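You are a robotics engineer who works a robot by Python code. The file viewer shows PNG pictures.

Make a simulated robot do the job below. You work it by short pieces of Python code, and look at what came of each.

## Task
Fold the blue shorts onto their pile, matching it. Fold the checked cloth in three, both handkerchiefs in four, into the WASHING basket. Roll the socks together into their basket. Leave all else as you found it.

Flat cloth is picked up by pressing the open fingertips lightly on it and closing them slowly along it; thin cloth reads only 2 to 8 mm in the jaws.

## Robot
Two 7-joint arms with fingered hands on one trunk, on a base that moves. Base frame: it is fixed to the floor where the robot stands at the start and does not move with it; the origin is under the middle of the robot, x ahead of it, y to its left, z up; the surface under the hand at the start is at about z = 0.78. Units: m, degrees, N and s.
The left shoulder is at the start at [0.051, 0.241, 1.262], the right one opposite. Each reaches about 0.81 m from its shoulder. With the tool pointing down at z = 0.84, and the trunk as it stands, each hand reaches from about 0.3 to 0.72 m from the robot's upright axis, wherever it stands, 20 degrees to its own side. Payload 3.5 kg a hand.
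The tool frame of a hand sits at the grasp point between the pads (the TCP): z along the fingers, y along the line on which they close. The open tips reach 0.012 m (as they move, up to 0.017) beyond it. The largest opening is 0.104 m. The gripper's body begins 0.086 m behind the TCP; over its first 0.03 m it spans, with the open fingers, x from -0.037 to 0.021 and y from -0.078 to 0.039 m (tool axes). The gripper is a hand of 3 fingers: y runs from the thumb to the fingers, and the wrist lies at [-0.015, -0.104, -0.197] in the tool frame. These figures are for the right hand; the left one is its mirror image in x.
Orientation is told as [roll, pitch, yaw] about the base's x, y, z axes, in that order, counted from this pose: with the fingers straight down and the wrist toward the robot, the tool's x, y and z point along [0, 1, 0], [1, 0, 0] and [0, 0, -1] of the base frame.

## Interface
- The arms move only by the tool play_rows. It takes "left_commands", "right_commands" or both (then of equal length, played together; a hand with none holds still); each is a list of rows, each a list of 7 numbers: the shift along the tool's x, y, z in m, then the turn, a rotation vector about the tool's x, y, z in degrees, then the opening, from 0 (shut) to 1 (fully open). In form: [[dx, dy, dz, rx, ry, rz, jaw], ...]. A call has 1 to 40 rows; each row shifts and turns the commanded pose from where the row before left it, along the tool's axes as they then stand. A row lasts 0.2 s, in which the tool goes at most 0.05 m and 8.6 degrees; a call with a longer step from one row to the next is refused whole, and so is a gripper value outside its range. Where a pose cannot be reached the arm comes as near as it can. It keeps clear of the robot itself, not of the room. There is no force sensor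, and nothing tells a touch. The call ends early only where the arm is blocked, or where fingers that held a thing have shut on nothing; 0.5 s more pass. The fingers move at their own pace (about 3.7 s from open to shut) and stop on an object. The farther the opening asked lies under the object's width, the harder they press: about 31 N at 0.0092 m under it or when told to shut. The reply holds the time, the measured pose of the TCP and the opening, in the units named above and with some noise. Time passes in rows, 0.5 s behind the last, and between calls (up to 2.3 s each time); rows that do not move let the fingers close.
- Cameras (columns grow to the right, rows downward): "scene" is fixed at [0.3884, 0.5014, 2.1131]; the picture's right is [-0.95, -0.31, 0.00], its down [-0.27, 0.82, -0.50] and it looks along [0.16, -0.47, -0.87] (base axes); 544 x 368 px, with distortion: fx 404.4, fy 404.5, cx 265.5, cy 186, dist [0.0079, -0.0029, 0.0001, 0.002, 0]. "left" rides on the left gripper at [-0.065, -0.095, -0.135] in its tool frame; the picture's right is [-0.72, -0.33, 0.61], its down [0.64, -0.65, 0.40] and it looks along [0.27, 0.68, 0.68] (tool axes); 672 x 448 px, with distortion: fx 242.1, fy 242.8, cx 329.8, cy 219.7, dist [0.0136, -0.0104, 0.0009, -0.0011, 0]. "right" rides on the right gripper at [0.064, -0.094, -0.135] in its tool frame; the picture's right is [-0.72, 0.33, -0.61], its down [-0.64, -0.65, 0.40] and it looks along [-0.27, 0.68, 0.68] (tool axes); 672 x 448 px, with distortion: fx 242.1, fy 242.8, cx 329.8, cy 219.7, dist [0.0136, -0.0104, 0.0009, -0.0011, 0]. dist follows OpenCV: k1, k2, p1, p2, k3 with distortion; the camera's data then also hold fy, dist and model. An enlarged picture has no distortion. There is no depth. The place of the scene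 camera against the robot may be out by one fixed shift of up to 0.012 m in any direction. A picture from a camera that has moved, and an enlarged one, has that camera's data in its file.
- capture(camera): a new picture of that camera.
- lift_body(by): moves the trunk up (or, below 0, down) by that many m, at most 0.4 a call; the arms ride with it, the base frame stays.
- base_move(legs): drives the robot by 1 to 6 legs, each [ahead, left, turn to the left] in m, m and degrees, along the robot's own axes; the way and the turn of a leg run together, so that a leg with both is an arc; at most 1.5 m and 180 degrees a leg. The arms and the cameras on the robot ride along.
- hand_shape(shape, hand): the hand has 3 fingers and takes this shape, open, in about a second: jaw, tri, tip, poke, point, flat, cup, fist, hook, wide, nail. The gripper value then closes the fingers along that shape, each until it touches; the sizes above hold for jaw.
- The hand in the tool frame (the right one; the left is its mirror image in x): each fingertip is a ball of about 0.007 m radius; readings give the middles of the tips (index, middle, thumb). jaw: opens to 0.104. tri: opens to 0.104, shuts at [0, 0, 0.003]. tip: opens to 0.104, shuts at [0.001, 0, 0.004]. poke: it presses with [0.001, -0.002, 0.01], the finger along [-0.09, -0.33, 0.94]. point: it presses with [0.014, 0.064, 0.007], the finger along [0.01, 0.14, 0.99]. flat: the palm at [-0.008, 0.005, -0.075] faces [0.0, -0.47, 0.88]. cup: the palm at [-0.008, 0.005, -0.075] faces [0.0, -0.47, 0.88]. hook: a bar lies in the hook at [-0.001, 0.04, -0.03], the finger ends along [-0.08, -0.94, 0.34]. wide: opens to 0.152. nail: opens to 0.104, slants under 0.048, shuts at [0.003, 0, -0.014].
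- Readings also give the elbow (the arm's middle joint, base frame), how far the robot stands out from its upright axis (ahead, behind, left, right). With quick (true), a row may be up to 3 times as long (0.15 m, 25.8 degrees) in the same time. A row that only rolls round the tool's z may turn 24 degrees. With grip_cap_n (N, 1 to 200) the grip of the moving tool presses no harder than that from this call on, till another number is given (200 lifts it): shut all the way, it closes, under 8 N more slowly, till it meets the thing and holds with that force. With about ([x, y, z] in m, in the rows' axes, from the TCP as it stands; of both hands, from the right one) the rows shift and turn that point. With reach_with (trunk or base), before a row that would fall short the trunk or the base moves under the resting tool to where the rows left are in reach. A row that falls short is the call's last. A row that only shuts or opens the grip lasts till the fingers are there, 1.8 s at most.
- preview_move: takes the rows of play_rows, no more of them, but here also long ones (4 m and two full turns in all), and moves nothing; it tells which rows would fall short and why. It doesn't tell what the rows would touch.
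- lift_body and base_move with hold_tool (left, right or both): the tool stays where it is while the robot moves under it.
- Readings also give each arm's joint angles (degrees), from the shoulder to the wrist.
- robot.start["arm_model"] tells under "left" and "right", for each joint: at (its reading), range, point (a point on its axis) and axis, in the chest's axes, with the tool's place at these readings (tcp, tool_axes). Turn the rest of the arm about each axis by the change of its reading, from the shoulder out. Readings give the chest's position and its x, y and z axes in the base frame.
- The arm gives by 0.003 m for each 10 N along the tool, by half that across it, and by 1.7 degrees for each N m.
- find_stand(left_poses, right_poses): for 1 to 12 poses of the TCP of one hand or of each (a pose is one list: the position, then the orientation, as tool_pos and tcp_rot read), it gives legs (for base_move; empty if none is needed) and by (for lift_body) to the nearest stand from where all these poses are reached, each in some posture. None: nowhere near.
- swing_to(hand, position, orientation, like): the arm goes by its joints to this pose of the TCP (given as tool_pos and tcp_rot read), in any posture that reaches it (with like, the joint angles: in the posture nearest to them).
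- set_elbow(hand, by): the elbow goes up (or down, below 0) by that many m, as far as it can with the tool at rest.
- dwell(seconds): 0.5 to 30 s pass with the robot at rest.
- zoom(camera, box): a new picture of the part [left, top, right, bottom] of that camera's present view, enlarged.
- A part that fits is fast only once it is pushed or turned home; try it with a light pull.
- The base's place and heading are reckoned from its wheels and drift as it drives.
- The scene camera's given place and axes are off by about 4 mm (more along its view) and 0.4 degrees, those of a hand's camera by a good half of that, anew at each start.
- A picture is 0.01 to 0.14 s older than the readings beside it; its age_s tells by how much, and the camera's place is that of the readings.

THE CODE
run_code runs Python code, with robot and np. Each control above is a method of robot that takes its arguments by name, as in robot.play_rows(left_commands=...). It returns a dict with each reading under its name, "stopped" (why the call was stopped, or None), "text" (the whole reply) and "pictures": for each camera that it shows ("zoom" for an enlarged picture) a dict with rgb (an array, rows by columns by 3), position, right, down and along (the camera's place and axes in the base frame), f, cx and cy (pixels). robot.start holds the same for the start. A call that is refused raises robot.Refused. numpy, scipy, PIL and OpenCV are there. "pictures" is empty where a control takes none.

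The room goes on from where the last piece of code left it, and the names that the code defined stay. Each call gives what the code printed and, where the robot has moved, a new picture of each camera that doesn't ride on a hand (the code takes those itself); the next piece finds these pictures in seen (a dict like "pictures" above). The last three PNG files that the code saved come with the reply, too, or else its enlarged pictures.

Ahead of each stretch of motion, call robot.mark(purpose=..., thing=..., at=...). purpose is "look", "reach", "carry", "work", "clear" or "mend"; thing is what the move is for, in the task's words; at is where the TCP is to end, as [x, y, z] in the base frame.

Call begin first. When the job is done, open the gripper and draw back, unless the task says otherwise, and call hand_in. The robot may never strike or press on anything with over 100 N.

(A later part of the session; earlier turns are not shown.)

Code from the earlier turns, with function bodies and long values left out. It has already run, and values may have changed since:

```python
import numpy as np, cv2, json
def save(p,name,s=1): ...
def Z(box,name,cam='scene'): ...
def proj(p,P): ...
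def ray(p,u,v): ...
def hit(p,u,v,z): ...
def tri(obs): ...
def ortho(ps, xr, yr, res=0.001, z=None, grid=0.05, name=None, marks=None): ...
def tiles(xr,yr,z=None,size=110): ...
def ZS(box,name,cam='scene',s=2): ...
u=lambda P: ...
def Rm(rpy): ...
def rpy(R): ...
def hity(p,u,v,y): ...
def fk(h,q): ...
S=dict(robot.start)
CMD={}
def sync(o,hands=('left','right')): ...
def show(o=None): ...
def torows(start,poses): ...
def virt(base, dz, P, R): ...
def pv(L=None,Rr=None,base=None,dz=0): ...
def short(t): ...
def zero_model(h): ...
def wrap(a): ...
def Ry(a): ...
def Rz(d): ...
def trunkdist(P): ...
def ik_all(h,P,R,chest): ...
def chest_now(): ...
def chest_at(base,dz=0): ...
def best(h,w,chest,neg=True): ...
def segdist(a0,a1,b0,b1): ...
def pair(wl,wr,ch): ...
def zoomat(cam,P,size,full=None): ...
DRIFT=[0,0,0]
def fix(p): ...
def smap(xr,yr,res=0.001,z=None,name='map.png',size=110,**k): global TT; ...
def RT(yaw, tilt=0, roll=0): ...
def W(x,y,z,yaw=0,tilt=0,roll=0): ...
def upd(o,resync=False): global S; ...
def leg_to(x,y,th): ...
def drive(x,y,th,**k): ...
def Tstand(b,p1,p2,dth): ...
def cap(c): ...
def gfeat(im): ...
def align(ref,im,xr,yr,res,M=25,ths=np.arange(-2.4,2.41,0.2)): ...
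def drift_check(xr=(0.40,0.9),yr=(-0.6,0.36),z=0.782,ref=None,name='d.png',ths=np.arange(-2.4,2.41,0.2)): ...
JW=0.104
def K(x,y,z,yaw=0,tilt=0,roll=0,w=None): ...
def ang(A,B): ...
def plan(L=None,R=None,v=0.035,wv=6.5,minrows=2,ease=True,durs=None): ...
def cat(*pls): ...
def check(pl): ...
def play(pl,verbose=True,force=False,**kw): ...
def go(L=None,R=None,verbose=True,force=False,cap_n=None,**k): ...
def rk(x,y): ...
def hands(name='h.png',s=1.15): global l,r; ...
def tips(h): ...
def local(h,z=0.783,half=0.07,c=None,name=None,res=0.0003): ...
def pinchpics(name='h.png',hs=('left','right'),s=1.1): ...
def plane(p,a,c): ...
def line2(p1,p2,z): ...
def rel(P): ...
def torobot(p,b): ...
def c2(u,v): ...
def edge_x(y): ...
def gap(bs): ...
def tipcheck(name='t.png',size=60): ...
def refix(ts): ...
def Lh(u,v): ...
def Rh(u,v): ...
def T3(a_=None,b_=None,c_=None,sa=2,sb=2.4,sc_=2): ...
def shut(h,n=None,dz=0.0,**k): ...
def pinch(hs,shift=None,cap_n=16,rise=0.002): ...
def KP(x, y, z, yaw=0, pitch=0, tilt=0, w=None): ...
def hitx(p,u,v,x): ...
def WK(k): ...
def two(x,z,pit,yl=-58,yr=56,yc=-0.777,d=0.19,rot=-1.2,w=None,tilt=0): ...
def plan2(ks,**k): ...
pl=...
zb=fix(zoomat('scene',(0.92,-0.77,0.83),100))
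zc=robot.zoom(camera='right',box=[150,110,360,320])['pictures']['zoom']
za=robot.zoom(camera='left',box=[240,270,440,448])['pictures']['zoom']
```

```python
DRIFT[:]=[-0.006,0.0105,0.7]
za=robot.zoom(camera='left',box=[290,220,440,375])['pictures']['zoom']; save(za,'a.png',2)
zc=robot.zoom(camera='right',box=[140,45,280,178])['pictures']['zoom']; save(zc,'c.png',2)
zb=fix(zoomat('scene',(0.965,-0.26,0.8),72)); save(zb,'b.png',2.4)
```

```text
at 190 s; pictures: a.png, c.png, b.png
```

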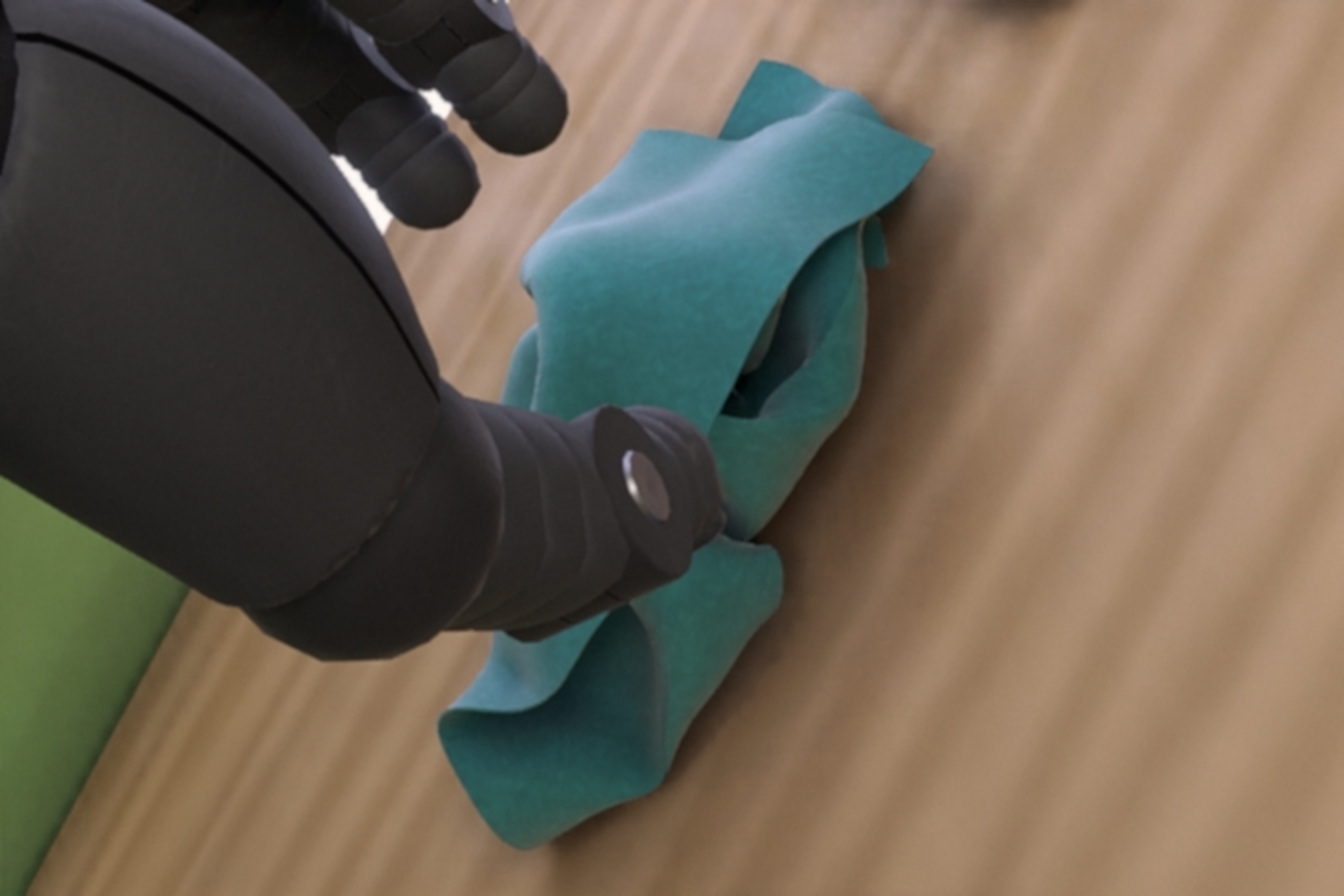

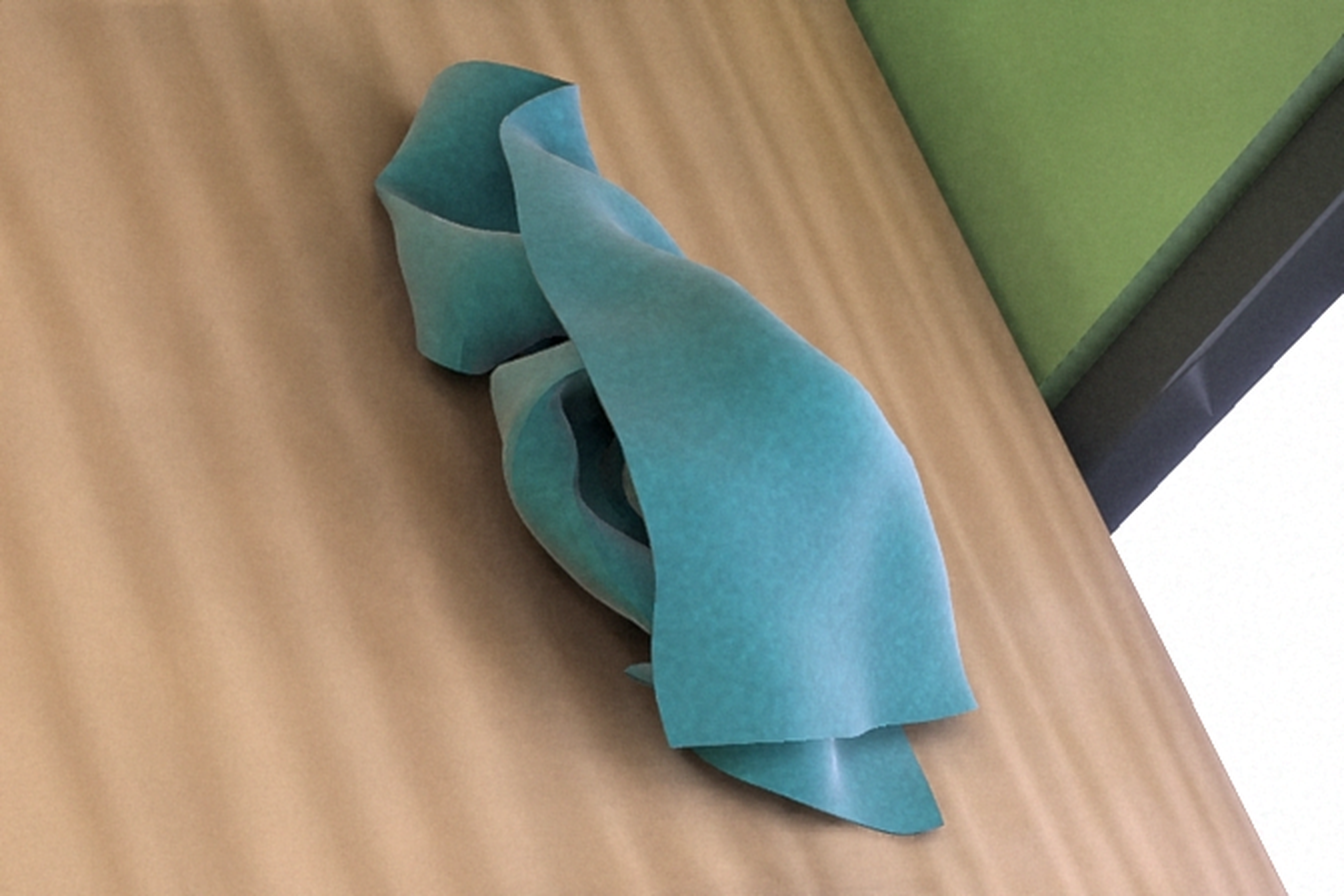

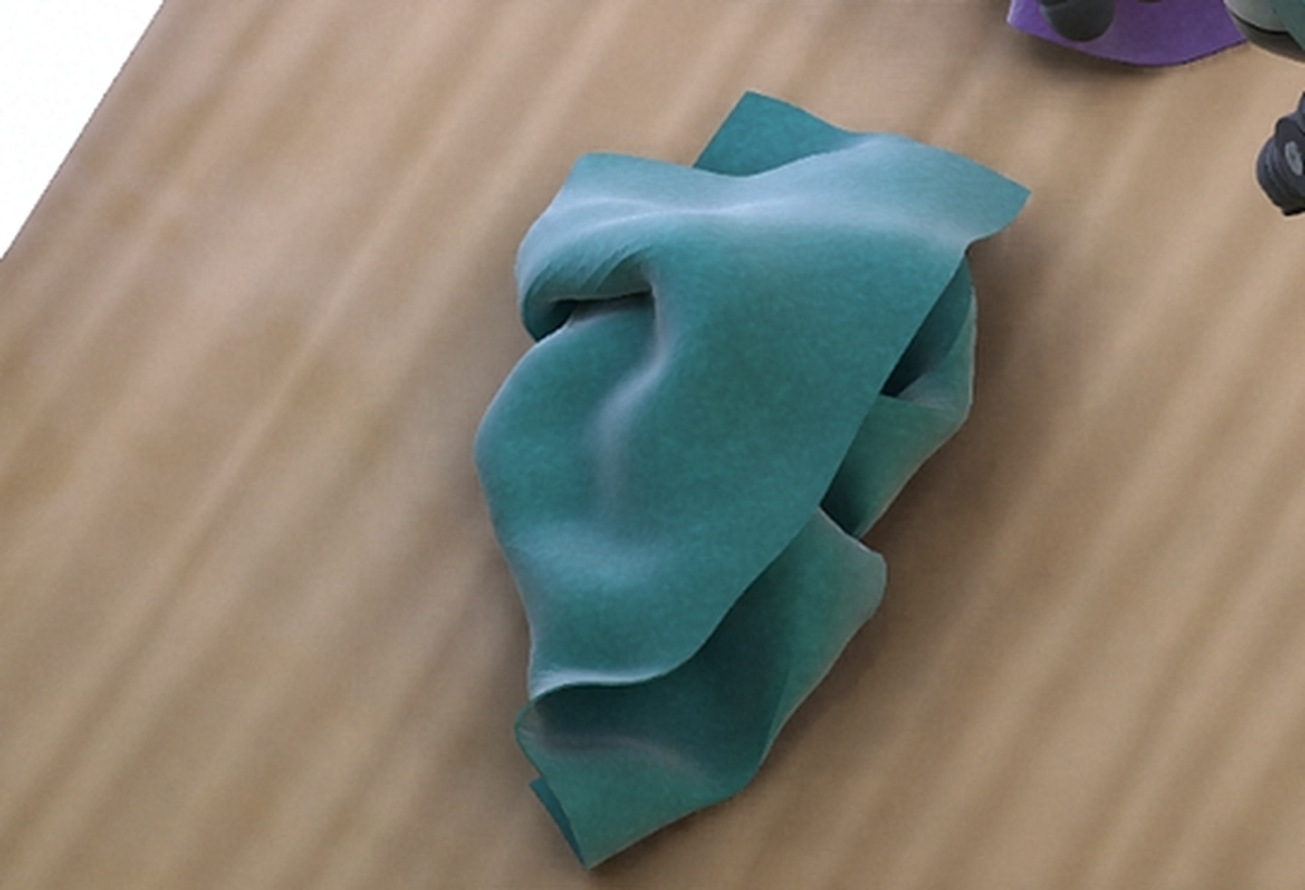

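```python
print('T2',T3((933,150),(1030,192),(672,748)))
print('far end',T3((642,131),(582,155),(976,709)))
print('T1',T3((762,60),(747,92),(943,825)))
print('small',T3((887,265),None,(626,670)))
print('T3 fold',T3((525,848),(587,867),(465,62)))
print('kink',T3((440,718),(520,712),(577,86)))
print('kink2',T3((660,785),(745,785),(375,187)))
def curve3(p1,c1,s1,p2,c2_,s2):
    # points of polyline c1 matched onto polyline c2 by the closest rays
    c2_=np.array(c2_,float); t=np.linspace(0,len(c2_)-1,200); d=np.stack([np.interp(t,np.arange(len(c2_)),c2_[:,k]) for k in(0,1)],1)
    out=[]
    for u in c1:
        rs=[tri([(p1,u[0]/s1,u[1]/s1),(p2,w[0]/s2,w[1]/s2)]) for w in d]
        i=int(np.argmin([x[1][0] for x in rs])); out.append(np.r_[rs[i][0],rs[i][1][0]*1000])
    return np.array(out).round(4)
print(curve3(za,[(905,190),(860,220),(815,250),(770,310),(730,395)],2,zc,[(672,748),(655,690),(652,640),(655,570),(635,470),(590,375),(540,280)],2))
print(curve3(zb,[(990,167),(945,148),(890,135)],2.4,zc,[(672,748),(750,745),(850,738),(880,727),(976,709)],2))
```

```text
T2 (array([ 0.9223, -0.3563,  0.7903]), array([3. , 0.3, 2.8]))
far end (array([ 1.0223, -0.3348,  0.788 ]), array([2.7, 0.5, 2.3]))
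T1 (array([ 0.9977, -0.3675,  0.7813]), array([2.9, 0.4, 2.6]))
small (array([ 0.9287, -0.328 ,  0.7796]), array([3.1, 3.1]))
T3 fold (array([ 0.9451, -0.1649,  0.7908]), array([7.1, 3. , 9.4]))
kink (array([ 0.9624, -0.1821,  0.8122]), array([3.4, 0.3, 3.1]))
kink2 (array([ 0.9233, -0.1978,  0.7792]), array([3.6, 0.5, 3.1]))
[[ 0.9334 -0.3469  0.7782  2.1956]
 [ 0.9341 -0.3349  0.7839  0.0065]
 [ 0.9338 -0.3228  0.7937  0.0458]
 [ 0.9462 -0.3052  0.785   0.0006]
 [ 0.9716 -0.2801  0.7567  0.0218]]
[[ 0.9318 -0.3569  0.7945  0.0046]
 [ 0.9425 -0.3571  0.7968  0.0547]
 [ 0.9551 -0.3558  0.7978  0.0446]]
at 190 s; pictures: none, as the robot has not moved
```

```python
def at_thumb(p,yaw,tilt,w,zt=0.7878):
    R=RT(yaw,tilt); th=np.array([0,-(w/2+0.0075),0.0025])
    return (np.array([p[0],p[1],zt])-R@th,R,w/JW)
def up(k,dz,back=0): return (k[0]+[0,0,dz]-back*k[1][:,1]*[1,1,0],k[1],k[2])
kT=at_thumb((0.915,-0.362),38,24,0.03); print(kT[0])
pl=plan([K(0.82,-0.19,0.94,-30,10),K(0.80,-0.12,0.92,-30,10)],[K(0.87,-0.43,0.89,36,18,w=0.03),up(kT,0.028,0.012)],v=[0.035,0.022])
print(check(pl)); o=play(pl); print(tips('right'))
zc=robot.zoom(camera='right',box=[212,170,452,330])['pictures']['zoom']; save(zc,'c.png',1.8)
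za=zoomat('left',(0.94,-0.33,0.79),150); save(za,'a.png',1.8)
```

```text
[ 0.9304 -0.35    0.7992]
(11, 'every row is in reach')
t 192.7 base [0.2109, -0.3636, -1.3] chest [0.2853, -0.3645, 1.1234]
left [0.8003, -0.1202, 0.9203] [0.0, -10.1, -30.0] w 0.0397 err [ 0.3 -0.2  0.3] q [97.8, 65.2, -89.5, 107.8, 72.3, -42.4, 21.0] el [0.469, 0.134, 1.109]
right [0.9221, -0.3571, 0.8267] [0.1, -24.0, 37.8] w 0.0287 err [ 0.3 -0.4 -0.5] q [63.0, 3.9, -42.9, 59.3, 42.5, -37.9, -8.7] el [0.548, -0.612, 0.947]
[[ 0.9356 -0.339   0.8321]
 [ 0.9461 -0.3519  0.8319]
 [ 0.9063 -0.3685  0.8146]]
at 193 s; pictures: scene, c.png, a.png
```

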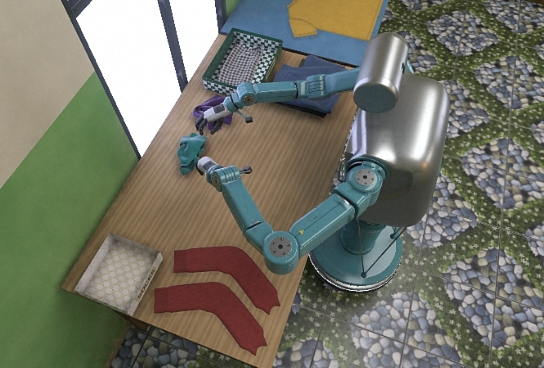

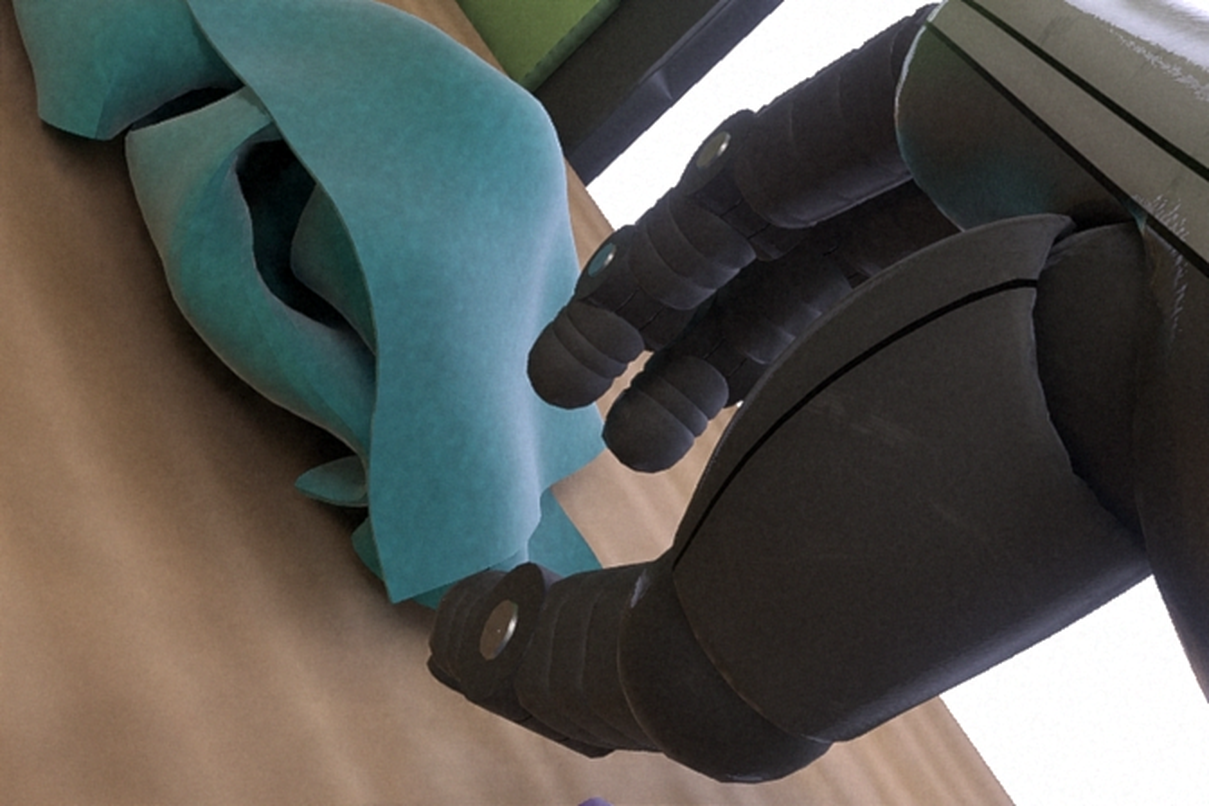

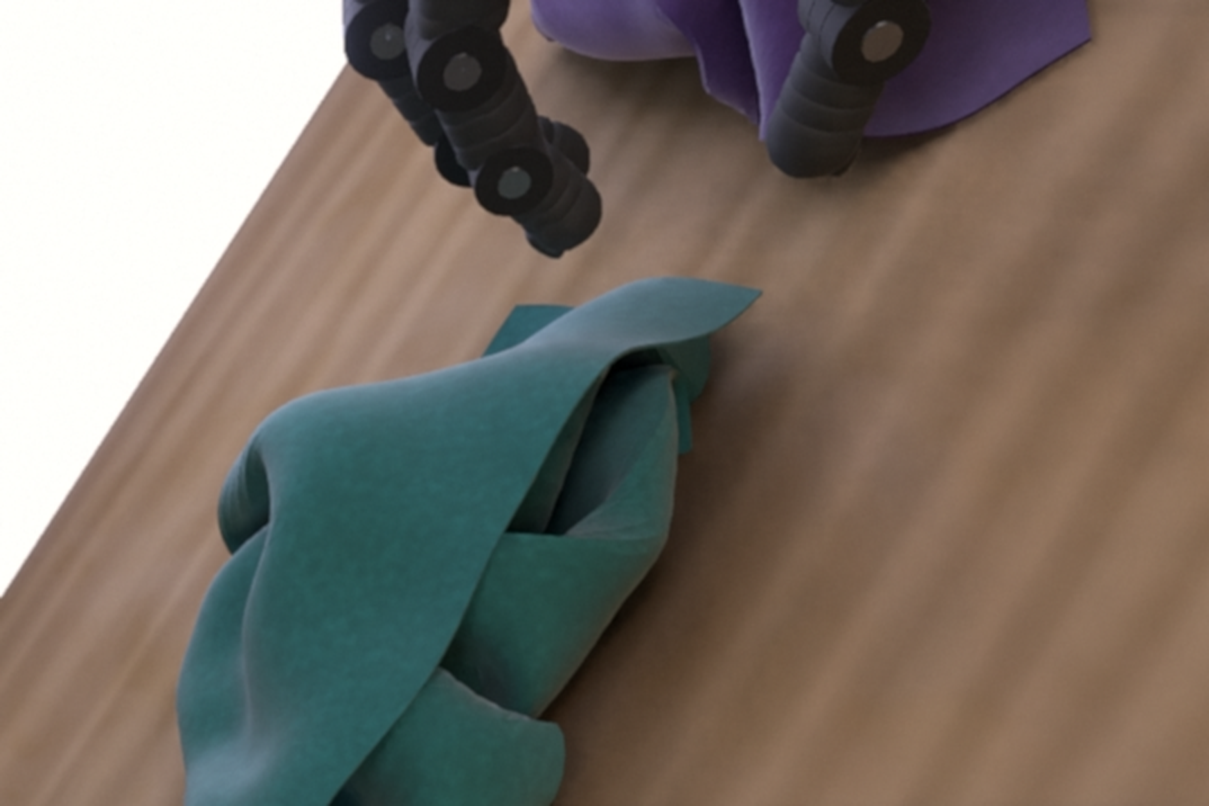

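```python
print('T2',T3((762,292),None,(391,603),1.8,1,1.8))
print('under',T3((710,362),None,(352,540),1.8,1,1.8))
print('small',T3((692,451),None,(295,485),1.8,1,1.8))
print((proj(zc,tips('right'))*1.8).round(),(proj(za,tips('right'))*1.8).round())
print(zc['f']*1.8/0.19/1000, za['f']*1.8/np.linalg.norm(tips('right')[0]-za['position'])/1000)
```

```text
T2 (array([ 0.9178, -0.3556,  0.7938]), array([1.8, 1.8]))
under (array([ 0.9242, -0.3423,  0.7892]), array([1., 1.]))
small (array([ 0.9258, -0.3275,  0.7815]), array([2.2, 2.2]))
[[557. 360.]
 [631. 424.]
 [471. 627.]] [[541. 224.]
 [531. 179.]
 [789. 148.]]
6.438315789473684 4.842210619934054
at 193 s; pictures: none, as the robot has not moved
```

```python
ims=[]
for h,box in(('left',[290,205,400,280]),('right',[285,205,395,280])):
    p=robot.zoom(camera=h,box=box)['pictures']['zoom']; im=p['rgb'].copy()
    im=np.clip(im*1.6,0,255).astype(np.uint8)
    for t in tips(h):
        u=proj(p,t); rr=0.007*p['f']/((t-p['position'])@p['along']); cv2.circle(im,(int(u[0]),int(u[1])),int(rr),(255,255,0),1,cv2.LINE_AA)
        print(h,u.round(),round(rr/7,2),'px/mm')
    ims.append(im)
save(np.hstack(ims),'a.png')
```

```text
left [263. 198.] 7.55 px/mm
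left [177. 268.] 7.35 px/mm
left [385. 582.] 9.32 px/mm
right [232. 217.] 7.63 px/mm
right [321. 292.] 7.44 px/mm
right [131. 533.] 9.05 px/mm
at 193 s; pictures: a.png
```

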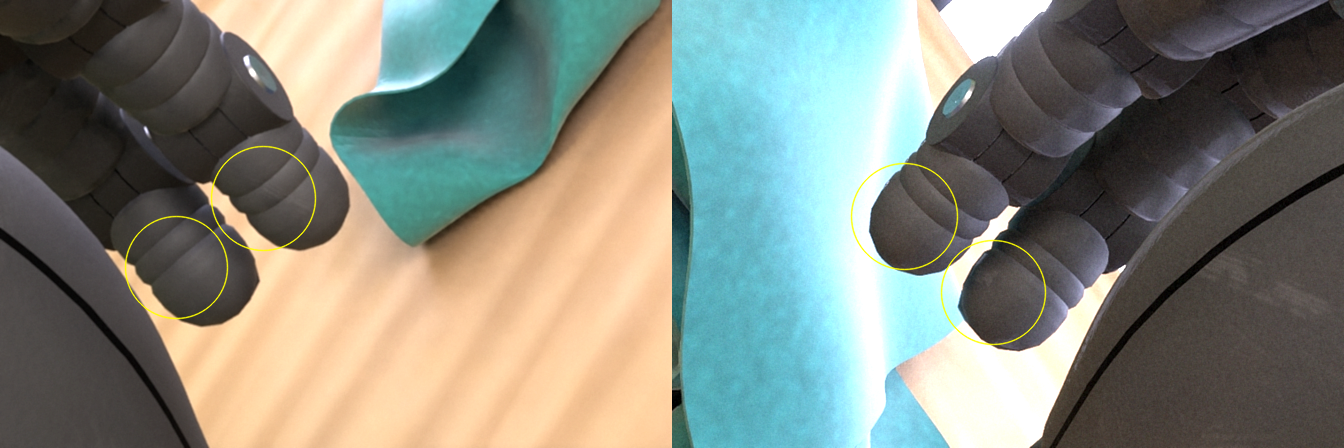

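```python
OFF={'left':(0.0036,0.0004),'right':(0.0022,0.0007)}
def hfix(p,c):
    if c=='scene': return fix(p)
    if p.get('fixed'): return p
    q=dict(p); q['position']=p['position']-OFF[c][0]*p['right']-OFF[c][1]*p['down']; q['fixed']=True; return q
def cap(c): return hfix(robot.capture(camera=c)['pictures'][c],c)
def zm(c,box): return hfix(robot.zoom(camera=c,box=box)['pictures']['zoom'],c)
def zat(c,P,size):
    p=zoomat(c,P,size); return None if p is None else hfix(p,c)
za=hfix(za,'left');zc=hfix(zc,'right')
T2,e=T3((762,292),None,(391,603),1.8,1,1.8); print(T2,e,T3((710,362),None,(352,540),1.8,1,1.8),T3((692,451),None,(295,485),1.8,1,1.8))
```

```text
[ 0.9186 -0.3541  0.7943] [0.6 0.6] (array([ 0.9249, -0.3407,  0.7897]), array([1.4, 1.4])) (array([ 0.9266, -0.326 ,  0.7821]), array([0.2, 0.2]))
at 193 s; pictures: none, as the robot has not moved
```

```python
kT=at_thumb((0.9115,-0.3575),30,24,0.03,0.7885); print(kT[0])
o=go(R=[up(kT,0.008,0.004),kT],v=0.008,verbose=False); print(tips('right'))
robot.mark(purpose='work',thing='teal handkerchief: pinch a corner',at=[0.932,-0.346,0.805])
d=kT[1][:,1]*[1,1,0]
o=go(R=[(kT[0]+0.004*d,kT[1],0.016/JW),(kT[0]+0.005*d+[0,0,0.003],kT[1],0.0),(kT[0]+0.005*d+[0,0,0.004],kT[1],0.0)],durs=[4,4,1],ease=False,cap_n=16)
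print(S['right_fingertips'])
pinchpics('b.png',('right',))
za=zat('left',(0.94,-0.33,0.79),150); save(za,'a.png',1.5)
```

```text
[ 0.9284 -0.3477  0.7999]
[[ 0.9447 -0.3319  0.806 ]
 [ 0.9534 -0.346   0.8057]
 [ 0.9128 -0.3568  0.7884]]
t 196.8 base [0.2109, -0.3636, -1.3] chest [0.2853, -0.3644, 1.1234]
left [0.7997, -0.1202, 0.9203] [0.0, -10.0, -29.9] w 0.0397 err [-0.3 -0.2  0.3] q [97.8, 65.3, -89.5, 107.9, 72.2, -42.5, 21.1] el [0.468, 0.134, 1.109]
right [0.9322, -0.3458, 0.8037] [0.1, -23.9, 29.7] w 0.0067 err [-0.2 -0.4 -0.2] q [61.3, -1.8, -40.8, 53.8, 25.7, -34.5, 3.9] el [0.543, -0.582, 0.941]
[[0.0062, 0.0083, 0.0027], [-0.0108, 0.0058, 0.0017], [-0.0006, 0.0014, -0.0014]]
at 197 s; pictures: scene, b.png, a.png
```

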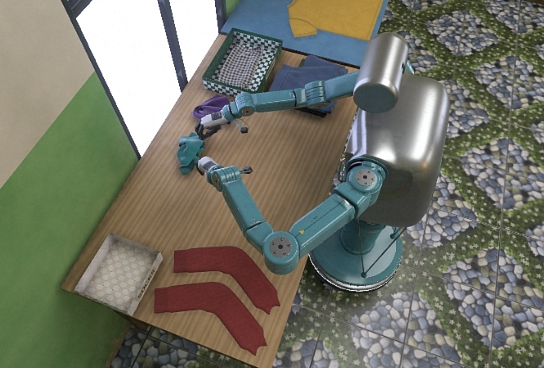

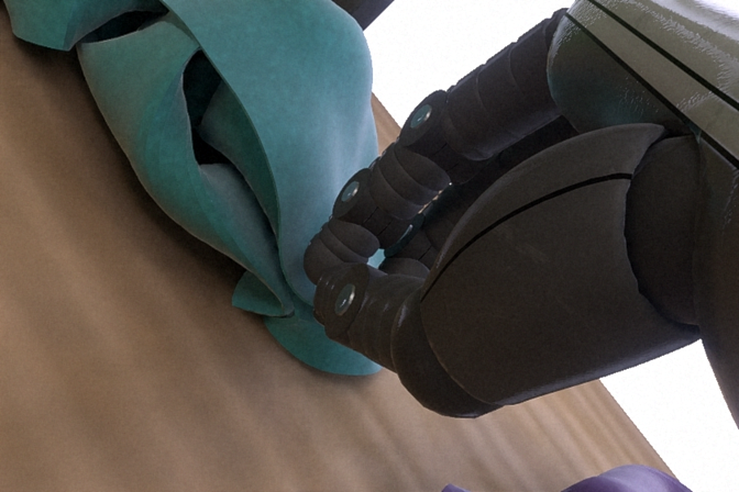

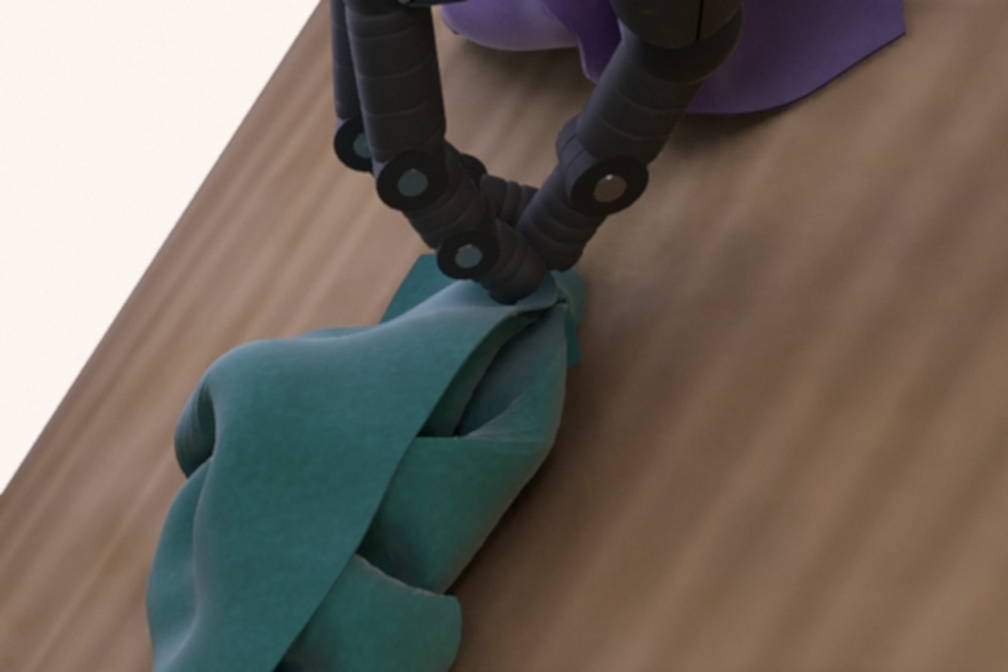

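```python
robot.mark(purpose='work',thing='teal handkerchief: draw it open',at=[0.76,-0.43,0.93])
pl=plan(R=[K(0.925,-0.35,0.835,30,22),K(0.86,-0.38,0.90,32,16),K(0.76,-0.43,0.93,36,10)],v=[0.012,0.02,0.022])
print(check(pl)); o=play(pl); print(S['right_fingertips'])
hands()
zb=zat('scene',(0.86,-0.33,0.82),110); save(zb,'b.png',2.2)
```

```text
(15, 'every row is in reach')
STOPPED: stopped in row 7 (right hand): the held thing left the tool; the commanded pose is now the measured one
t 198.4 base [0.2109, -0.3636, -1.3] chest [0.2854, -0.3644, 1.1234]
left [0.7997, -0.1201, 0.9202] [0.0, -10.1, -29.9] w 0.0397 err [0. 0. 0.] q [97.8, 65.3, -89.5, 107.9, 72.2, -42.5, 21.1] el [0.468, 0.134, 1.109]
right [0.8993, -0.3619, 0.8699] [0.1, -19.2, 30.9] w 0.0 err [0. 0. 0.] q [61.9, 3.5, -39.4, 73.5, 26.6, -55.4, 8.0] el [0.546, -0.611, 0.943]
t: 198.4
left_tool_pos: [0.7997, -0.1201, 0.9202]
left_tcp_rot: [0.0, -10.1, -29.9]
left_grip_width: 0.0397
left_shape: jaw
left_fingertips: [[-0.0051, 0.0261, 0.0038], [0.011, 0.027, 0.0041], [0.0006, -0.0281, 0.0023]]
left_joint angles: [97.8, 65.3, -89.5, 107.9, 72.2, -42.5, 21.1]
left_elbow: [0.468, 0.134, 1.109]
right_tool_pos: [0.8993, -0.3619, 0.8699]
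right_tcp_rot: [0.1, -19.2, 30.9]
right_grip_width: 0.0
right_shape: jaw
right_fingertips: [[0.0061, 0.005, 0.0039], [-0.0108, 0.0024, 0.0023], [-0.0005, -0.0035, 0.0019]]
right_joint angles: [61.9, 3.5, -39.4, 73.5, 26.6, -55.4, 8.0]
righ
Traceback (most recent call last):
  File "code98", line 4, in <module>
    print(check(pl)); o=play(pl); print(S['right_fingertips'])
                        ~~~~^^^^
  File "code16", line 49, in play
    if o.get('stopped'): show(); print(o['text'][:600]); raise RuntimeError('stopped: '+str(o['stopped']))
                                                         ^^^^^^^^^^^^^^^^^^^^^^^^^^^^^^^^^^^^^^^^^^^^^^^^^
RuntimeError: stopped: stopped in row 7 (right hand): the held thing left the tool; the commanded pose is now the measured one
at 198 s; pictures: scene
```

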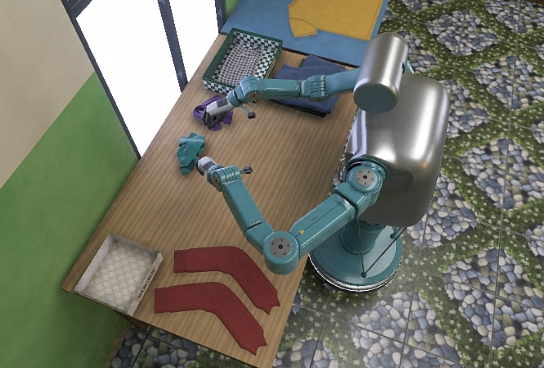

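```python
CMD['right'][2]=0.0
zc=zat('right',(0.94,-0.33,0.79),200); save(zc,'c.png',1.8)
za=zat('left',(0.94,-0.33,0.79),120); save(za,'a.png',1.8)
zb=zat('scene',(0.95,-0.32,0.8),56); save(zb,'b.png',2)
```

```text
at 198 s; pictures: c.png, a.png, b.png
```

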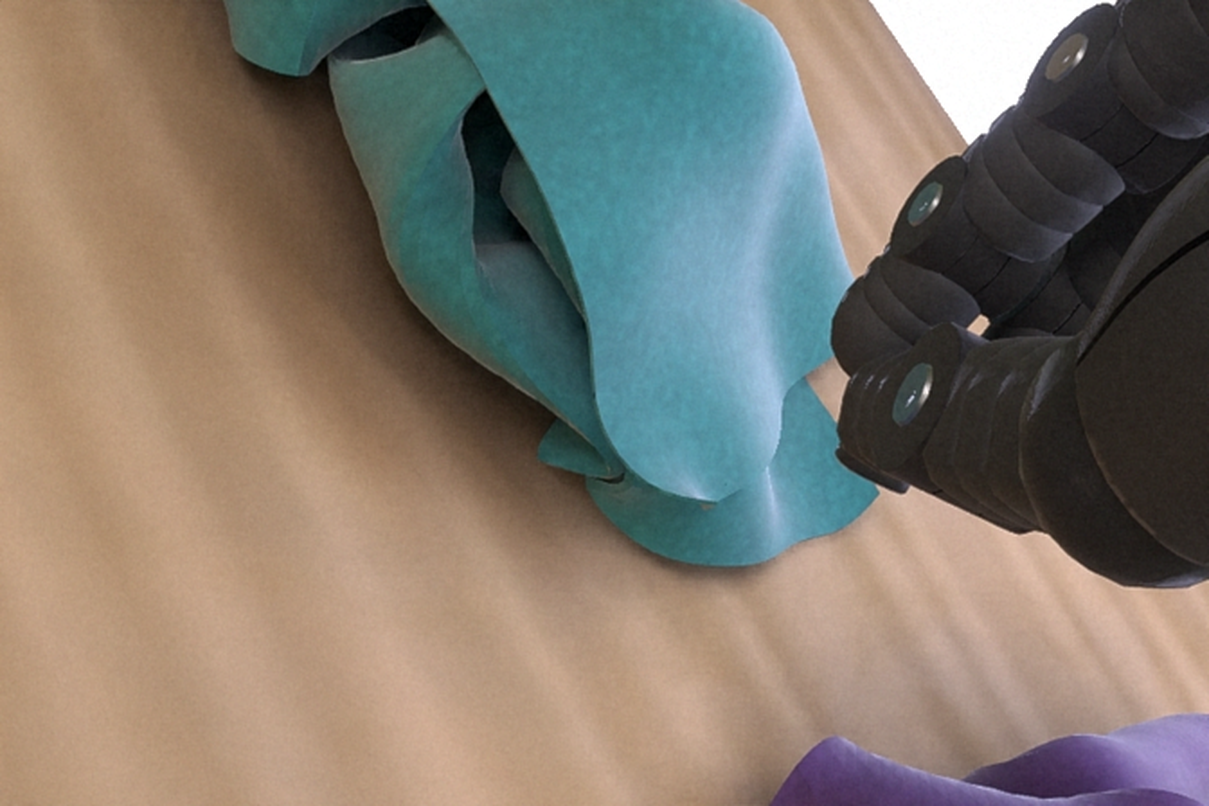

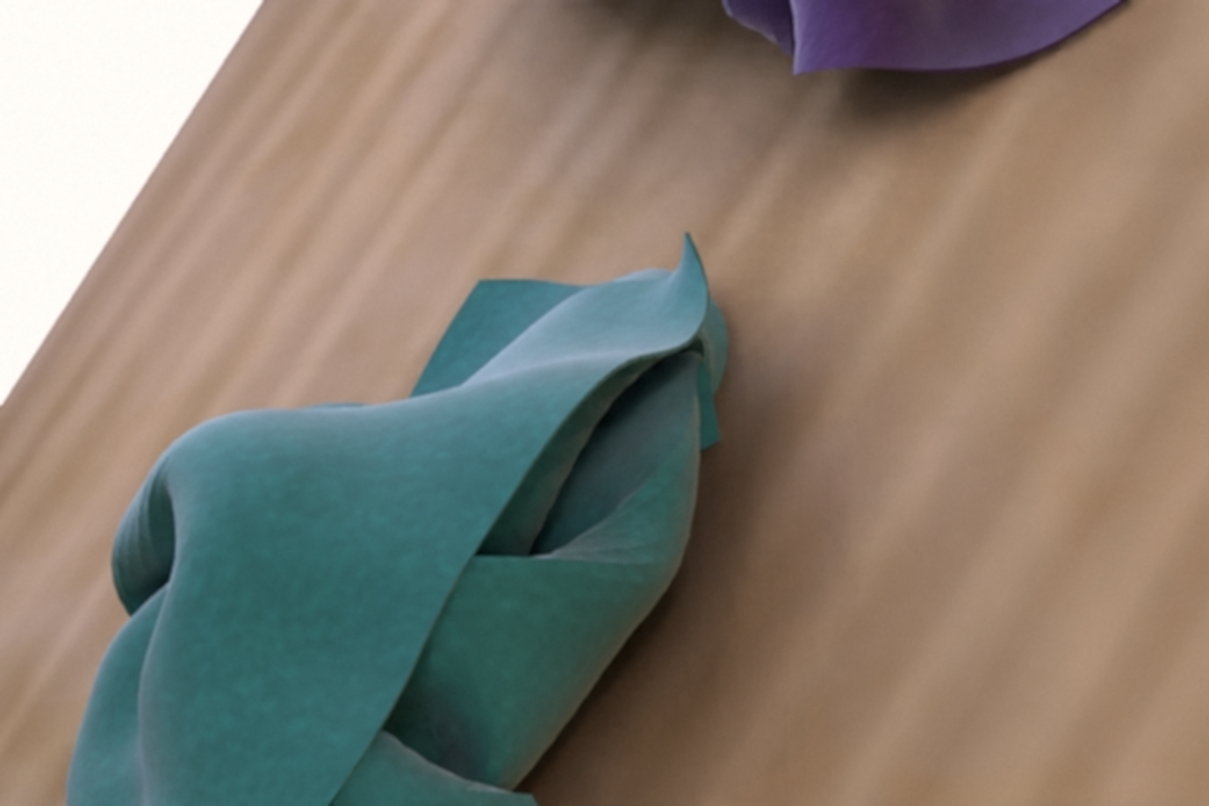

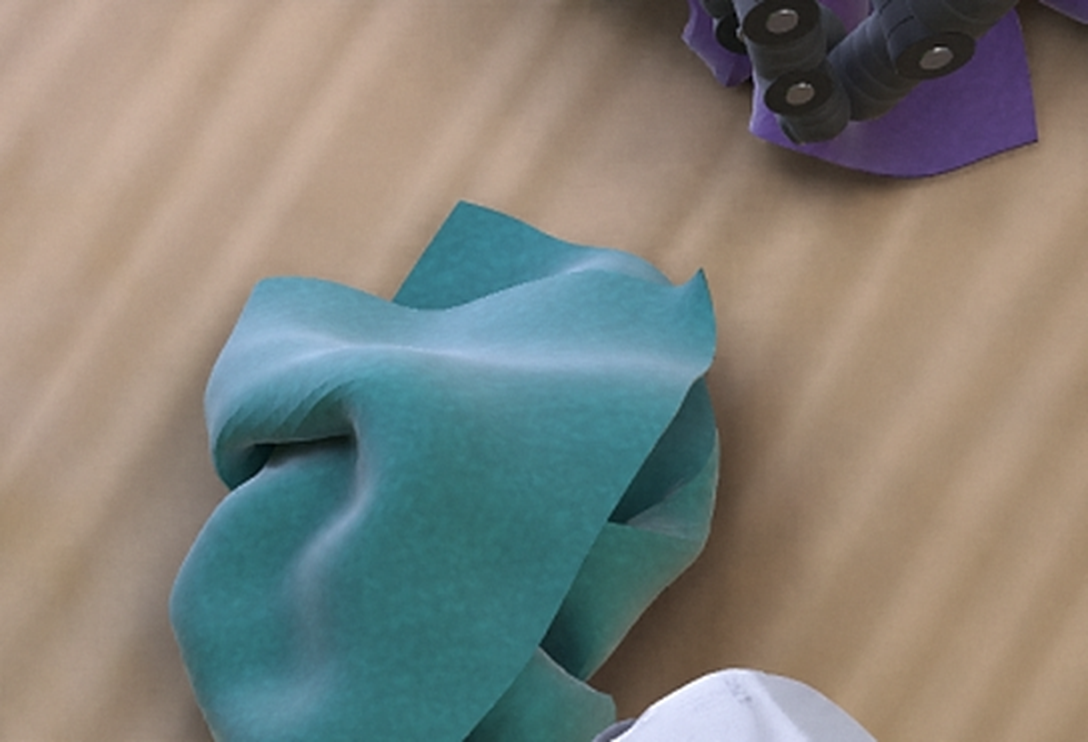

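```python
print('tip',T3((688,232),(702,268),(718,502),1.8,2,1.8))
print('kink',T3((700,345),None,(615,478),1.8,2,1.8))
print('hem low',curve3(zb,[(716,345),(690,388),(655,437),(620,497)],2,zc,[(718,502),(660,487),(615,450),(597,400),(590,330),(570,260),(530,170),(485,85)],1.8))
print('hem right',curve3(zb,[(678,287),(610,265),(560,277),(480,298)],2,zc,[(718,502),(765,470),(780,440),(785,392),(833,358)],1.8))
print('under ridge',T3(None,(612,249),(772,545),1.8,2,1.8))
ortho([zb],(0.89,1.03),(-0.39,-0.25),0.0002,0.80,name='a.png',grid=0.01);
```

```text
tip (array([ 0.9349, -0.3537,  0.8033]), array([0.7, 0.7, 0.6]))
kink (array([ 0.9302, -0.3405,  0.7922]), array([0.6, 0.6]))
hem low [[ 0.9272 -0.3396  0.7982  0.0502]
 [ 0.9234 -0.3207  0.8094  0.004 ]
 [ 0.9233 -0.3041  0.8144  0.0387]
 [ 0.923  -0.2866  0.8169  0.0115]]
hem right [[ 0.9416 -0.3523  0.7964  0.4374]
 [ 0.9558 -0.3509  0.7991  0.    ]
 [ 0.9668 -0.3483  0.7936  0.0076]
 [ 0.9814 -0.3394  0.7913  0.0398]]
under ridge (array([ 0.9624, -0.3629,  0.7852]), array([1.1, 1.1]))
at 198 s; pictures: a.png
```

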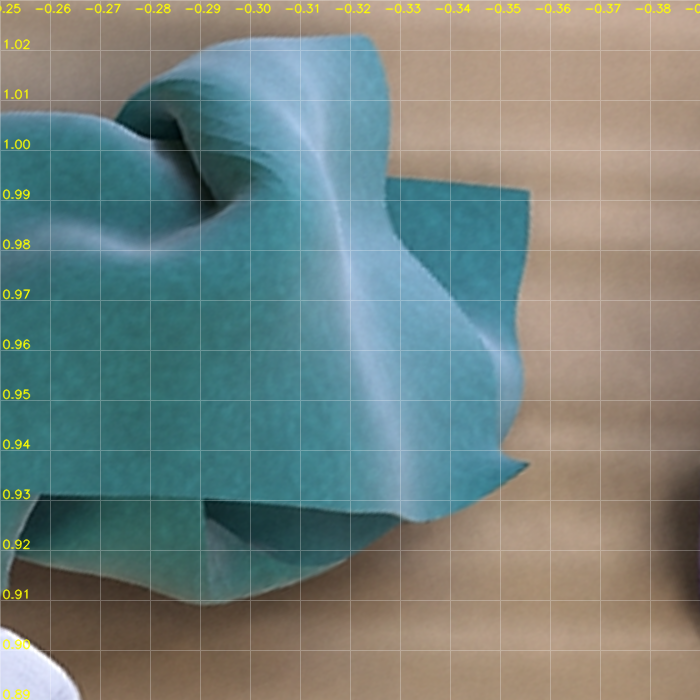

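```python
robot.mark(purpose='mend',thing='teal handkerchief: pinch the corner deeper',at=[0.95,-0.319,0.808])
k0=at_thumb((0.905,-0.327),12,27,0.032,0.803); k1=at_thumb((0.932,-0.322),12,27,0.024,0.803); k2=at_thumb((0.945,-0.319),12,27,0.0,0.804)
pl=plan(R=[up(k0,0.022,0.005),k0,k1],v=[0.02,0.012,0.007]); print(check(pl)); o=play(pl); print(tips('right'))
pinchpics('b.png',('right',))
za=zat('left',(0.94,-0.32,0.80),120); save(za,'a.png',1.5)
```

```text
(13, 'every row is in reach')
t 201.6 base [0.2109, -0.3636, -1.3] chest [0.2854, -0.3644, 1.1232]
left [0.7997, -0.1203, 0.9202] [0.0, -10.0, -30.0] w 0.0397 err [ 0.  -0.2  0. ] q [97.8, 65.3, -89.5, 107.9, 72.2, -42.5, 21.1] el [0.468, 0.134, 1.109]
right [0.9479, -0.3181, 0.8139] [0.1, -26.9, 11.9] w 0.0183 err [ 0.   0.5 -0.2] q [68.9, -7.5, -59.6, 45.7, -4.5, -38.9, 56.1] el [0.557, -0.547, 0.971]
[[ 0.9563 -0.3113  0.8166]
 [ 0.9643 -0.3256  0.8188]
 [ 0.9418 -0.3184  0.8113]]
at 202 s; pictures: scene, b.png, a.png
```

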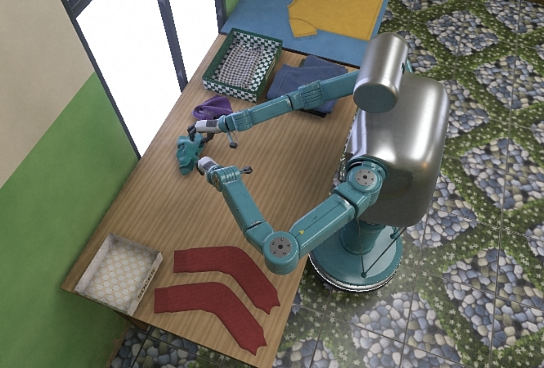

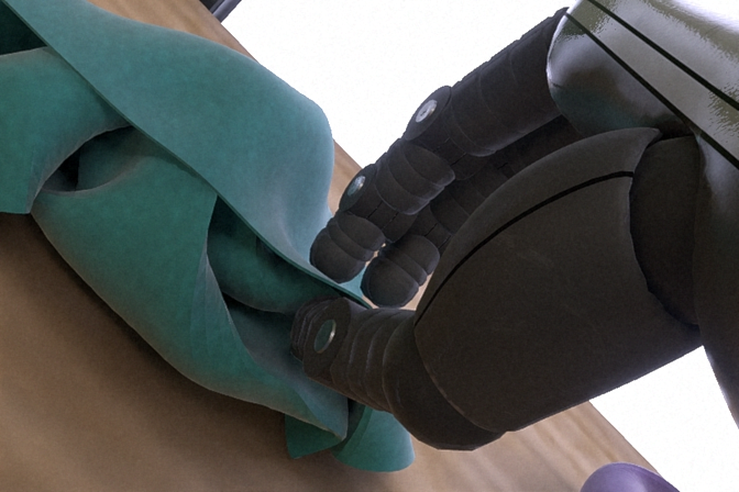

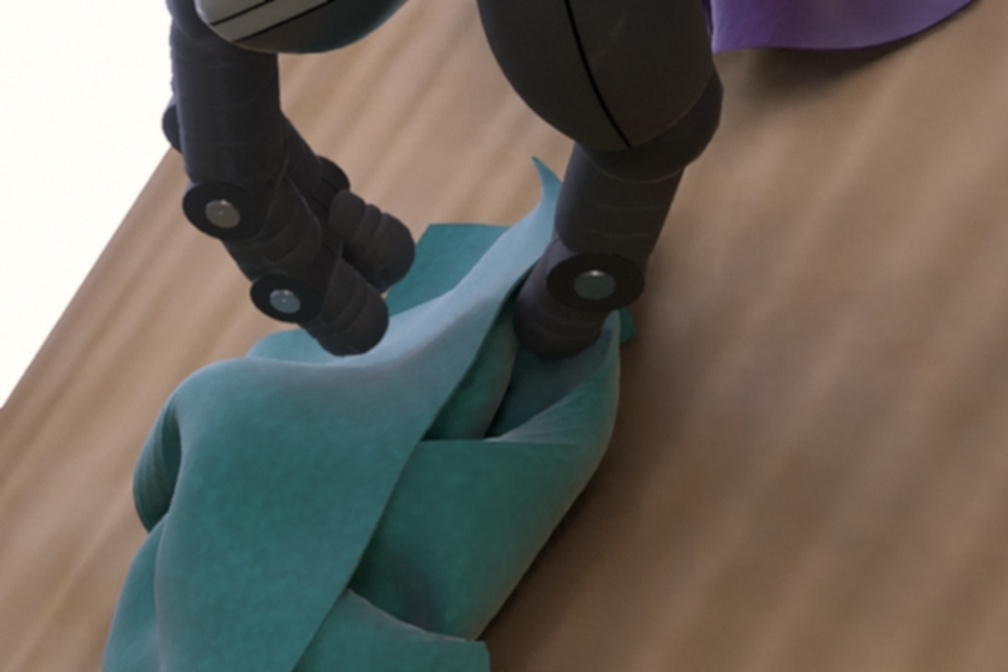

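```python
o=robot.capture(camera='right'); print([k for k in o.keys()], o.get('right_fingertips'),o.get('right_grip_width'))
ka=at_thumb((0.933,-0.325),12,10,0.024,0.800); kb=at_thumb((0.936,-0.324),12,12,0.007,0.799); kc=at_thumb((0.938,-0.324),12,14,0.0,0.800)
pl=plan(R=[ka,kb,kc,kc],durs=[3,5,2,1],ease=False); print(check(pl)); o=play(pl,grip_cap_n=16); print(S['right_fingertips'])
pinchpics('b.png',('right',))
za=zat('left',(0.94,-0.32,0.80),120); save(za,'a.png',1.5)
```

```text
['stopped', 'text', 'taken', 'pictures'] None None
(11, 'every row is in reach')
t 205.1 base [0.2128, -0.3636, -1.2] chest [0.2856, -0.3644, 1.1228]
left [0.7997, -0.1201, 0.9203] [0.0, -10.1, -29.9] w 0.0397 err [0.  0.  0.1] q [97.9, 65.3, -89.4, 108.0, 72.2, -42.6, 21.1] el [0.468, 0.134, 1.109]
right [0.9433, -0.3229, 0.8044] [0.0, -17.0, 12.0] w 0.0075 err [-1.2 -0.3  0.2] q [80.5, -8.0, -79.9, 37.6, 24.7, -39.9, 55.1] el [0.578, -0.542, 1.017]
[[0.0053, 0.0104, 0.0037], [-0.012, 0.0096, 0.0029], [0.0007, -0.0037, 0.0007]]
at 205 s; pictures: scene, b.png, a.png
```

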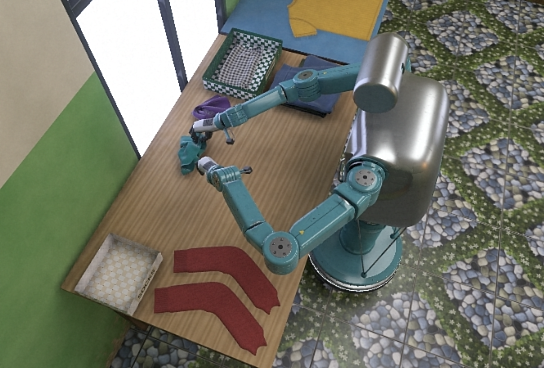

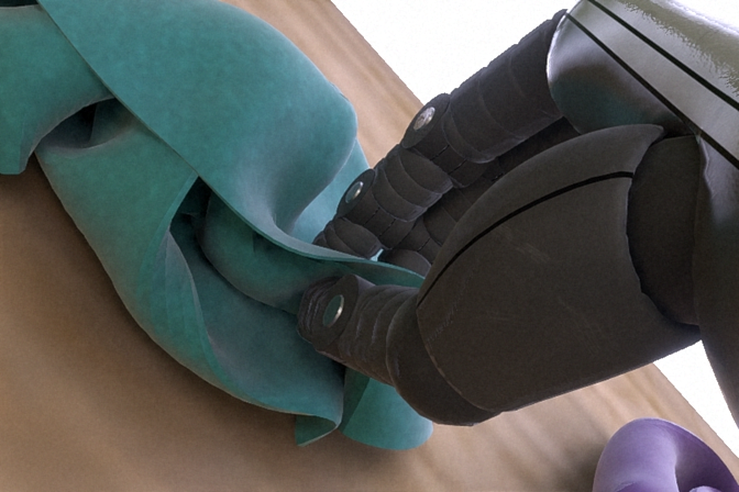

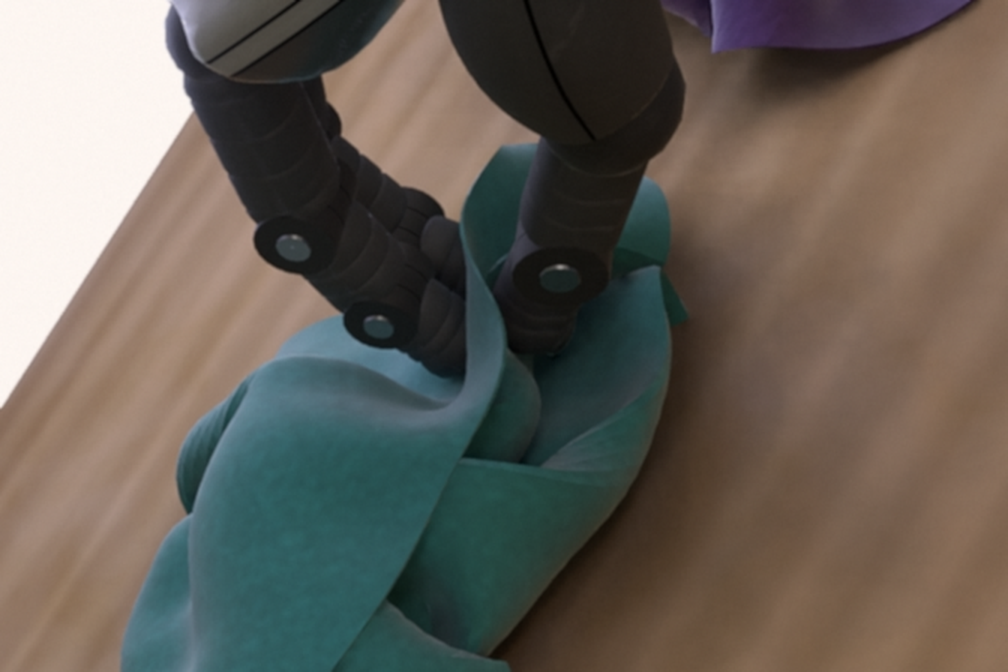

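```python
robot.mark(purpose='work',thing='teal handkerchief: draw it open',at=[0.76,-0.41,0.93])
pl=plan(R=[K(0.935,-0.328,0.84,14,16),K(0.89,-0.345,0.89,18,14)],v=[0.012,0.02])
print(check(pl)); o=play(pl); print(S['right_fingertips'])
za=zat('left',(0.93,-0.30,0.83),220); save(za,'a.png',1.6)
zc=zat('right',(0.93,-0.30,0.83),300); save(zc,'c.png',1.6)
```

```text
(9, 'every row is in reach')
t 207.4 base [0.2128, -0.3636, -1.2] chest [0.2852, -0.3644, 1.1241]
left [0.7997, -0.1201, 0.9202] [0.0, -10.0, -29.9] w 0.0397 err [0. 0. 0.] q [97.7, 65.2, -89.5, 107.8, 72.1, -42.3, 21.1] el [0.468, 0.134, 1.11]
right [0.8848, -0.3457, 0.8869] [-0.3, -17.0, 17.8] w 0.0067 err [-5.2 -0.7 -3.1] q [87.0, 11.6, -82.6, 77.7, 30.7, -56.6, 59.3] el [0.591, -0.645, 1.047]
[[0.0061, 0.0099, 0.0041], [-0.012, 0.0096, 0.0029], [0.0017, -0.0037, 0.0009]]
at 208 s; pictures: scene, a.png, c.png
```

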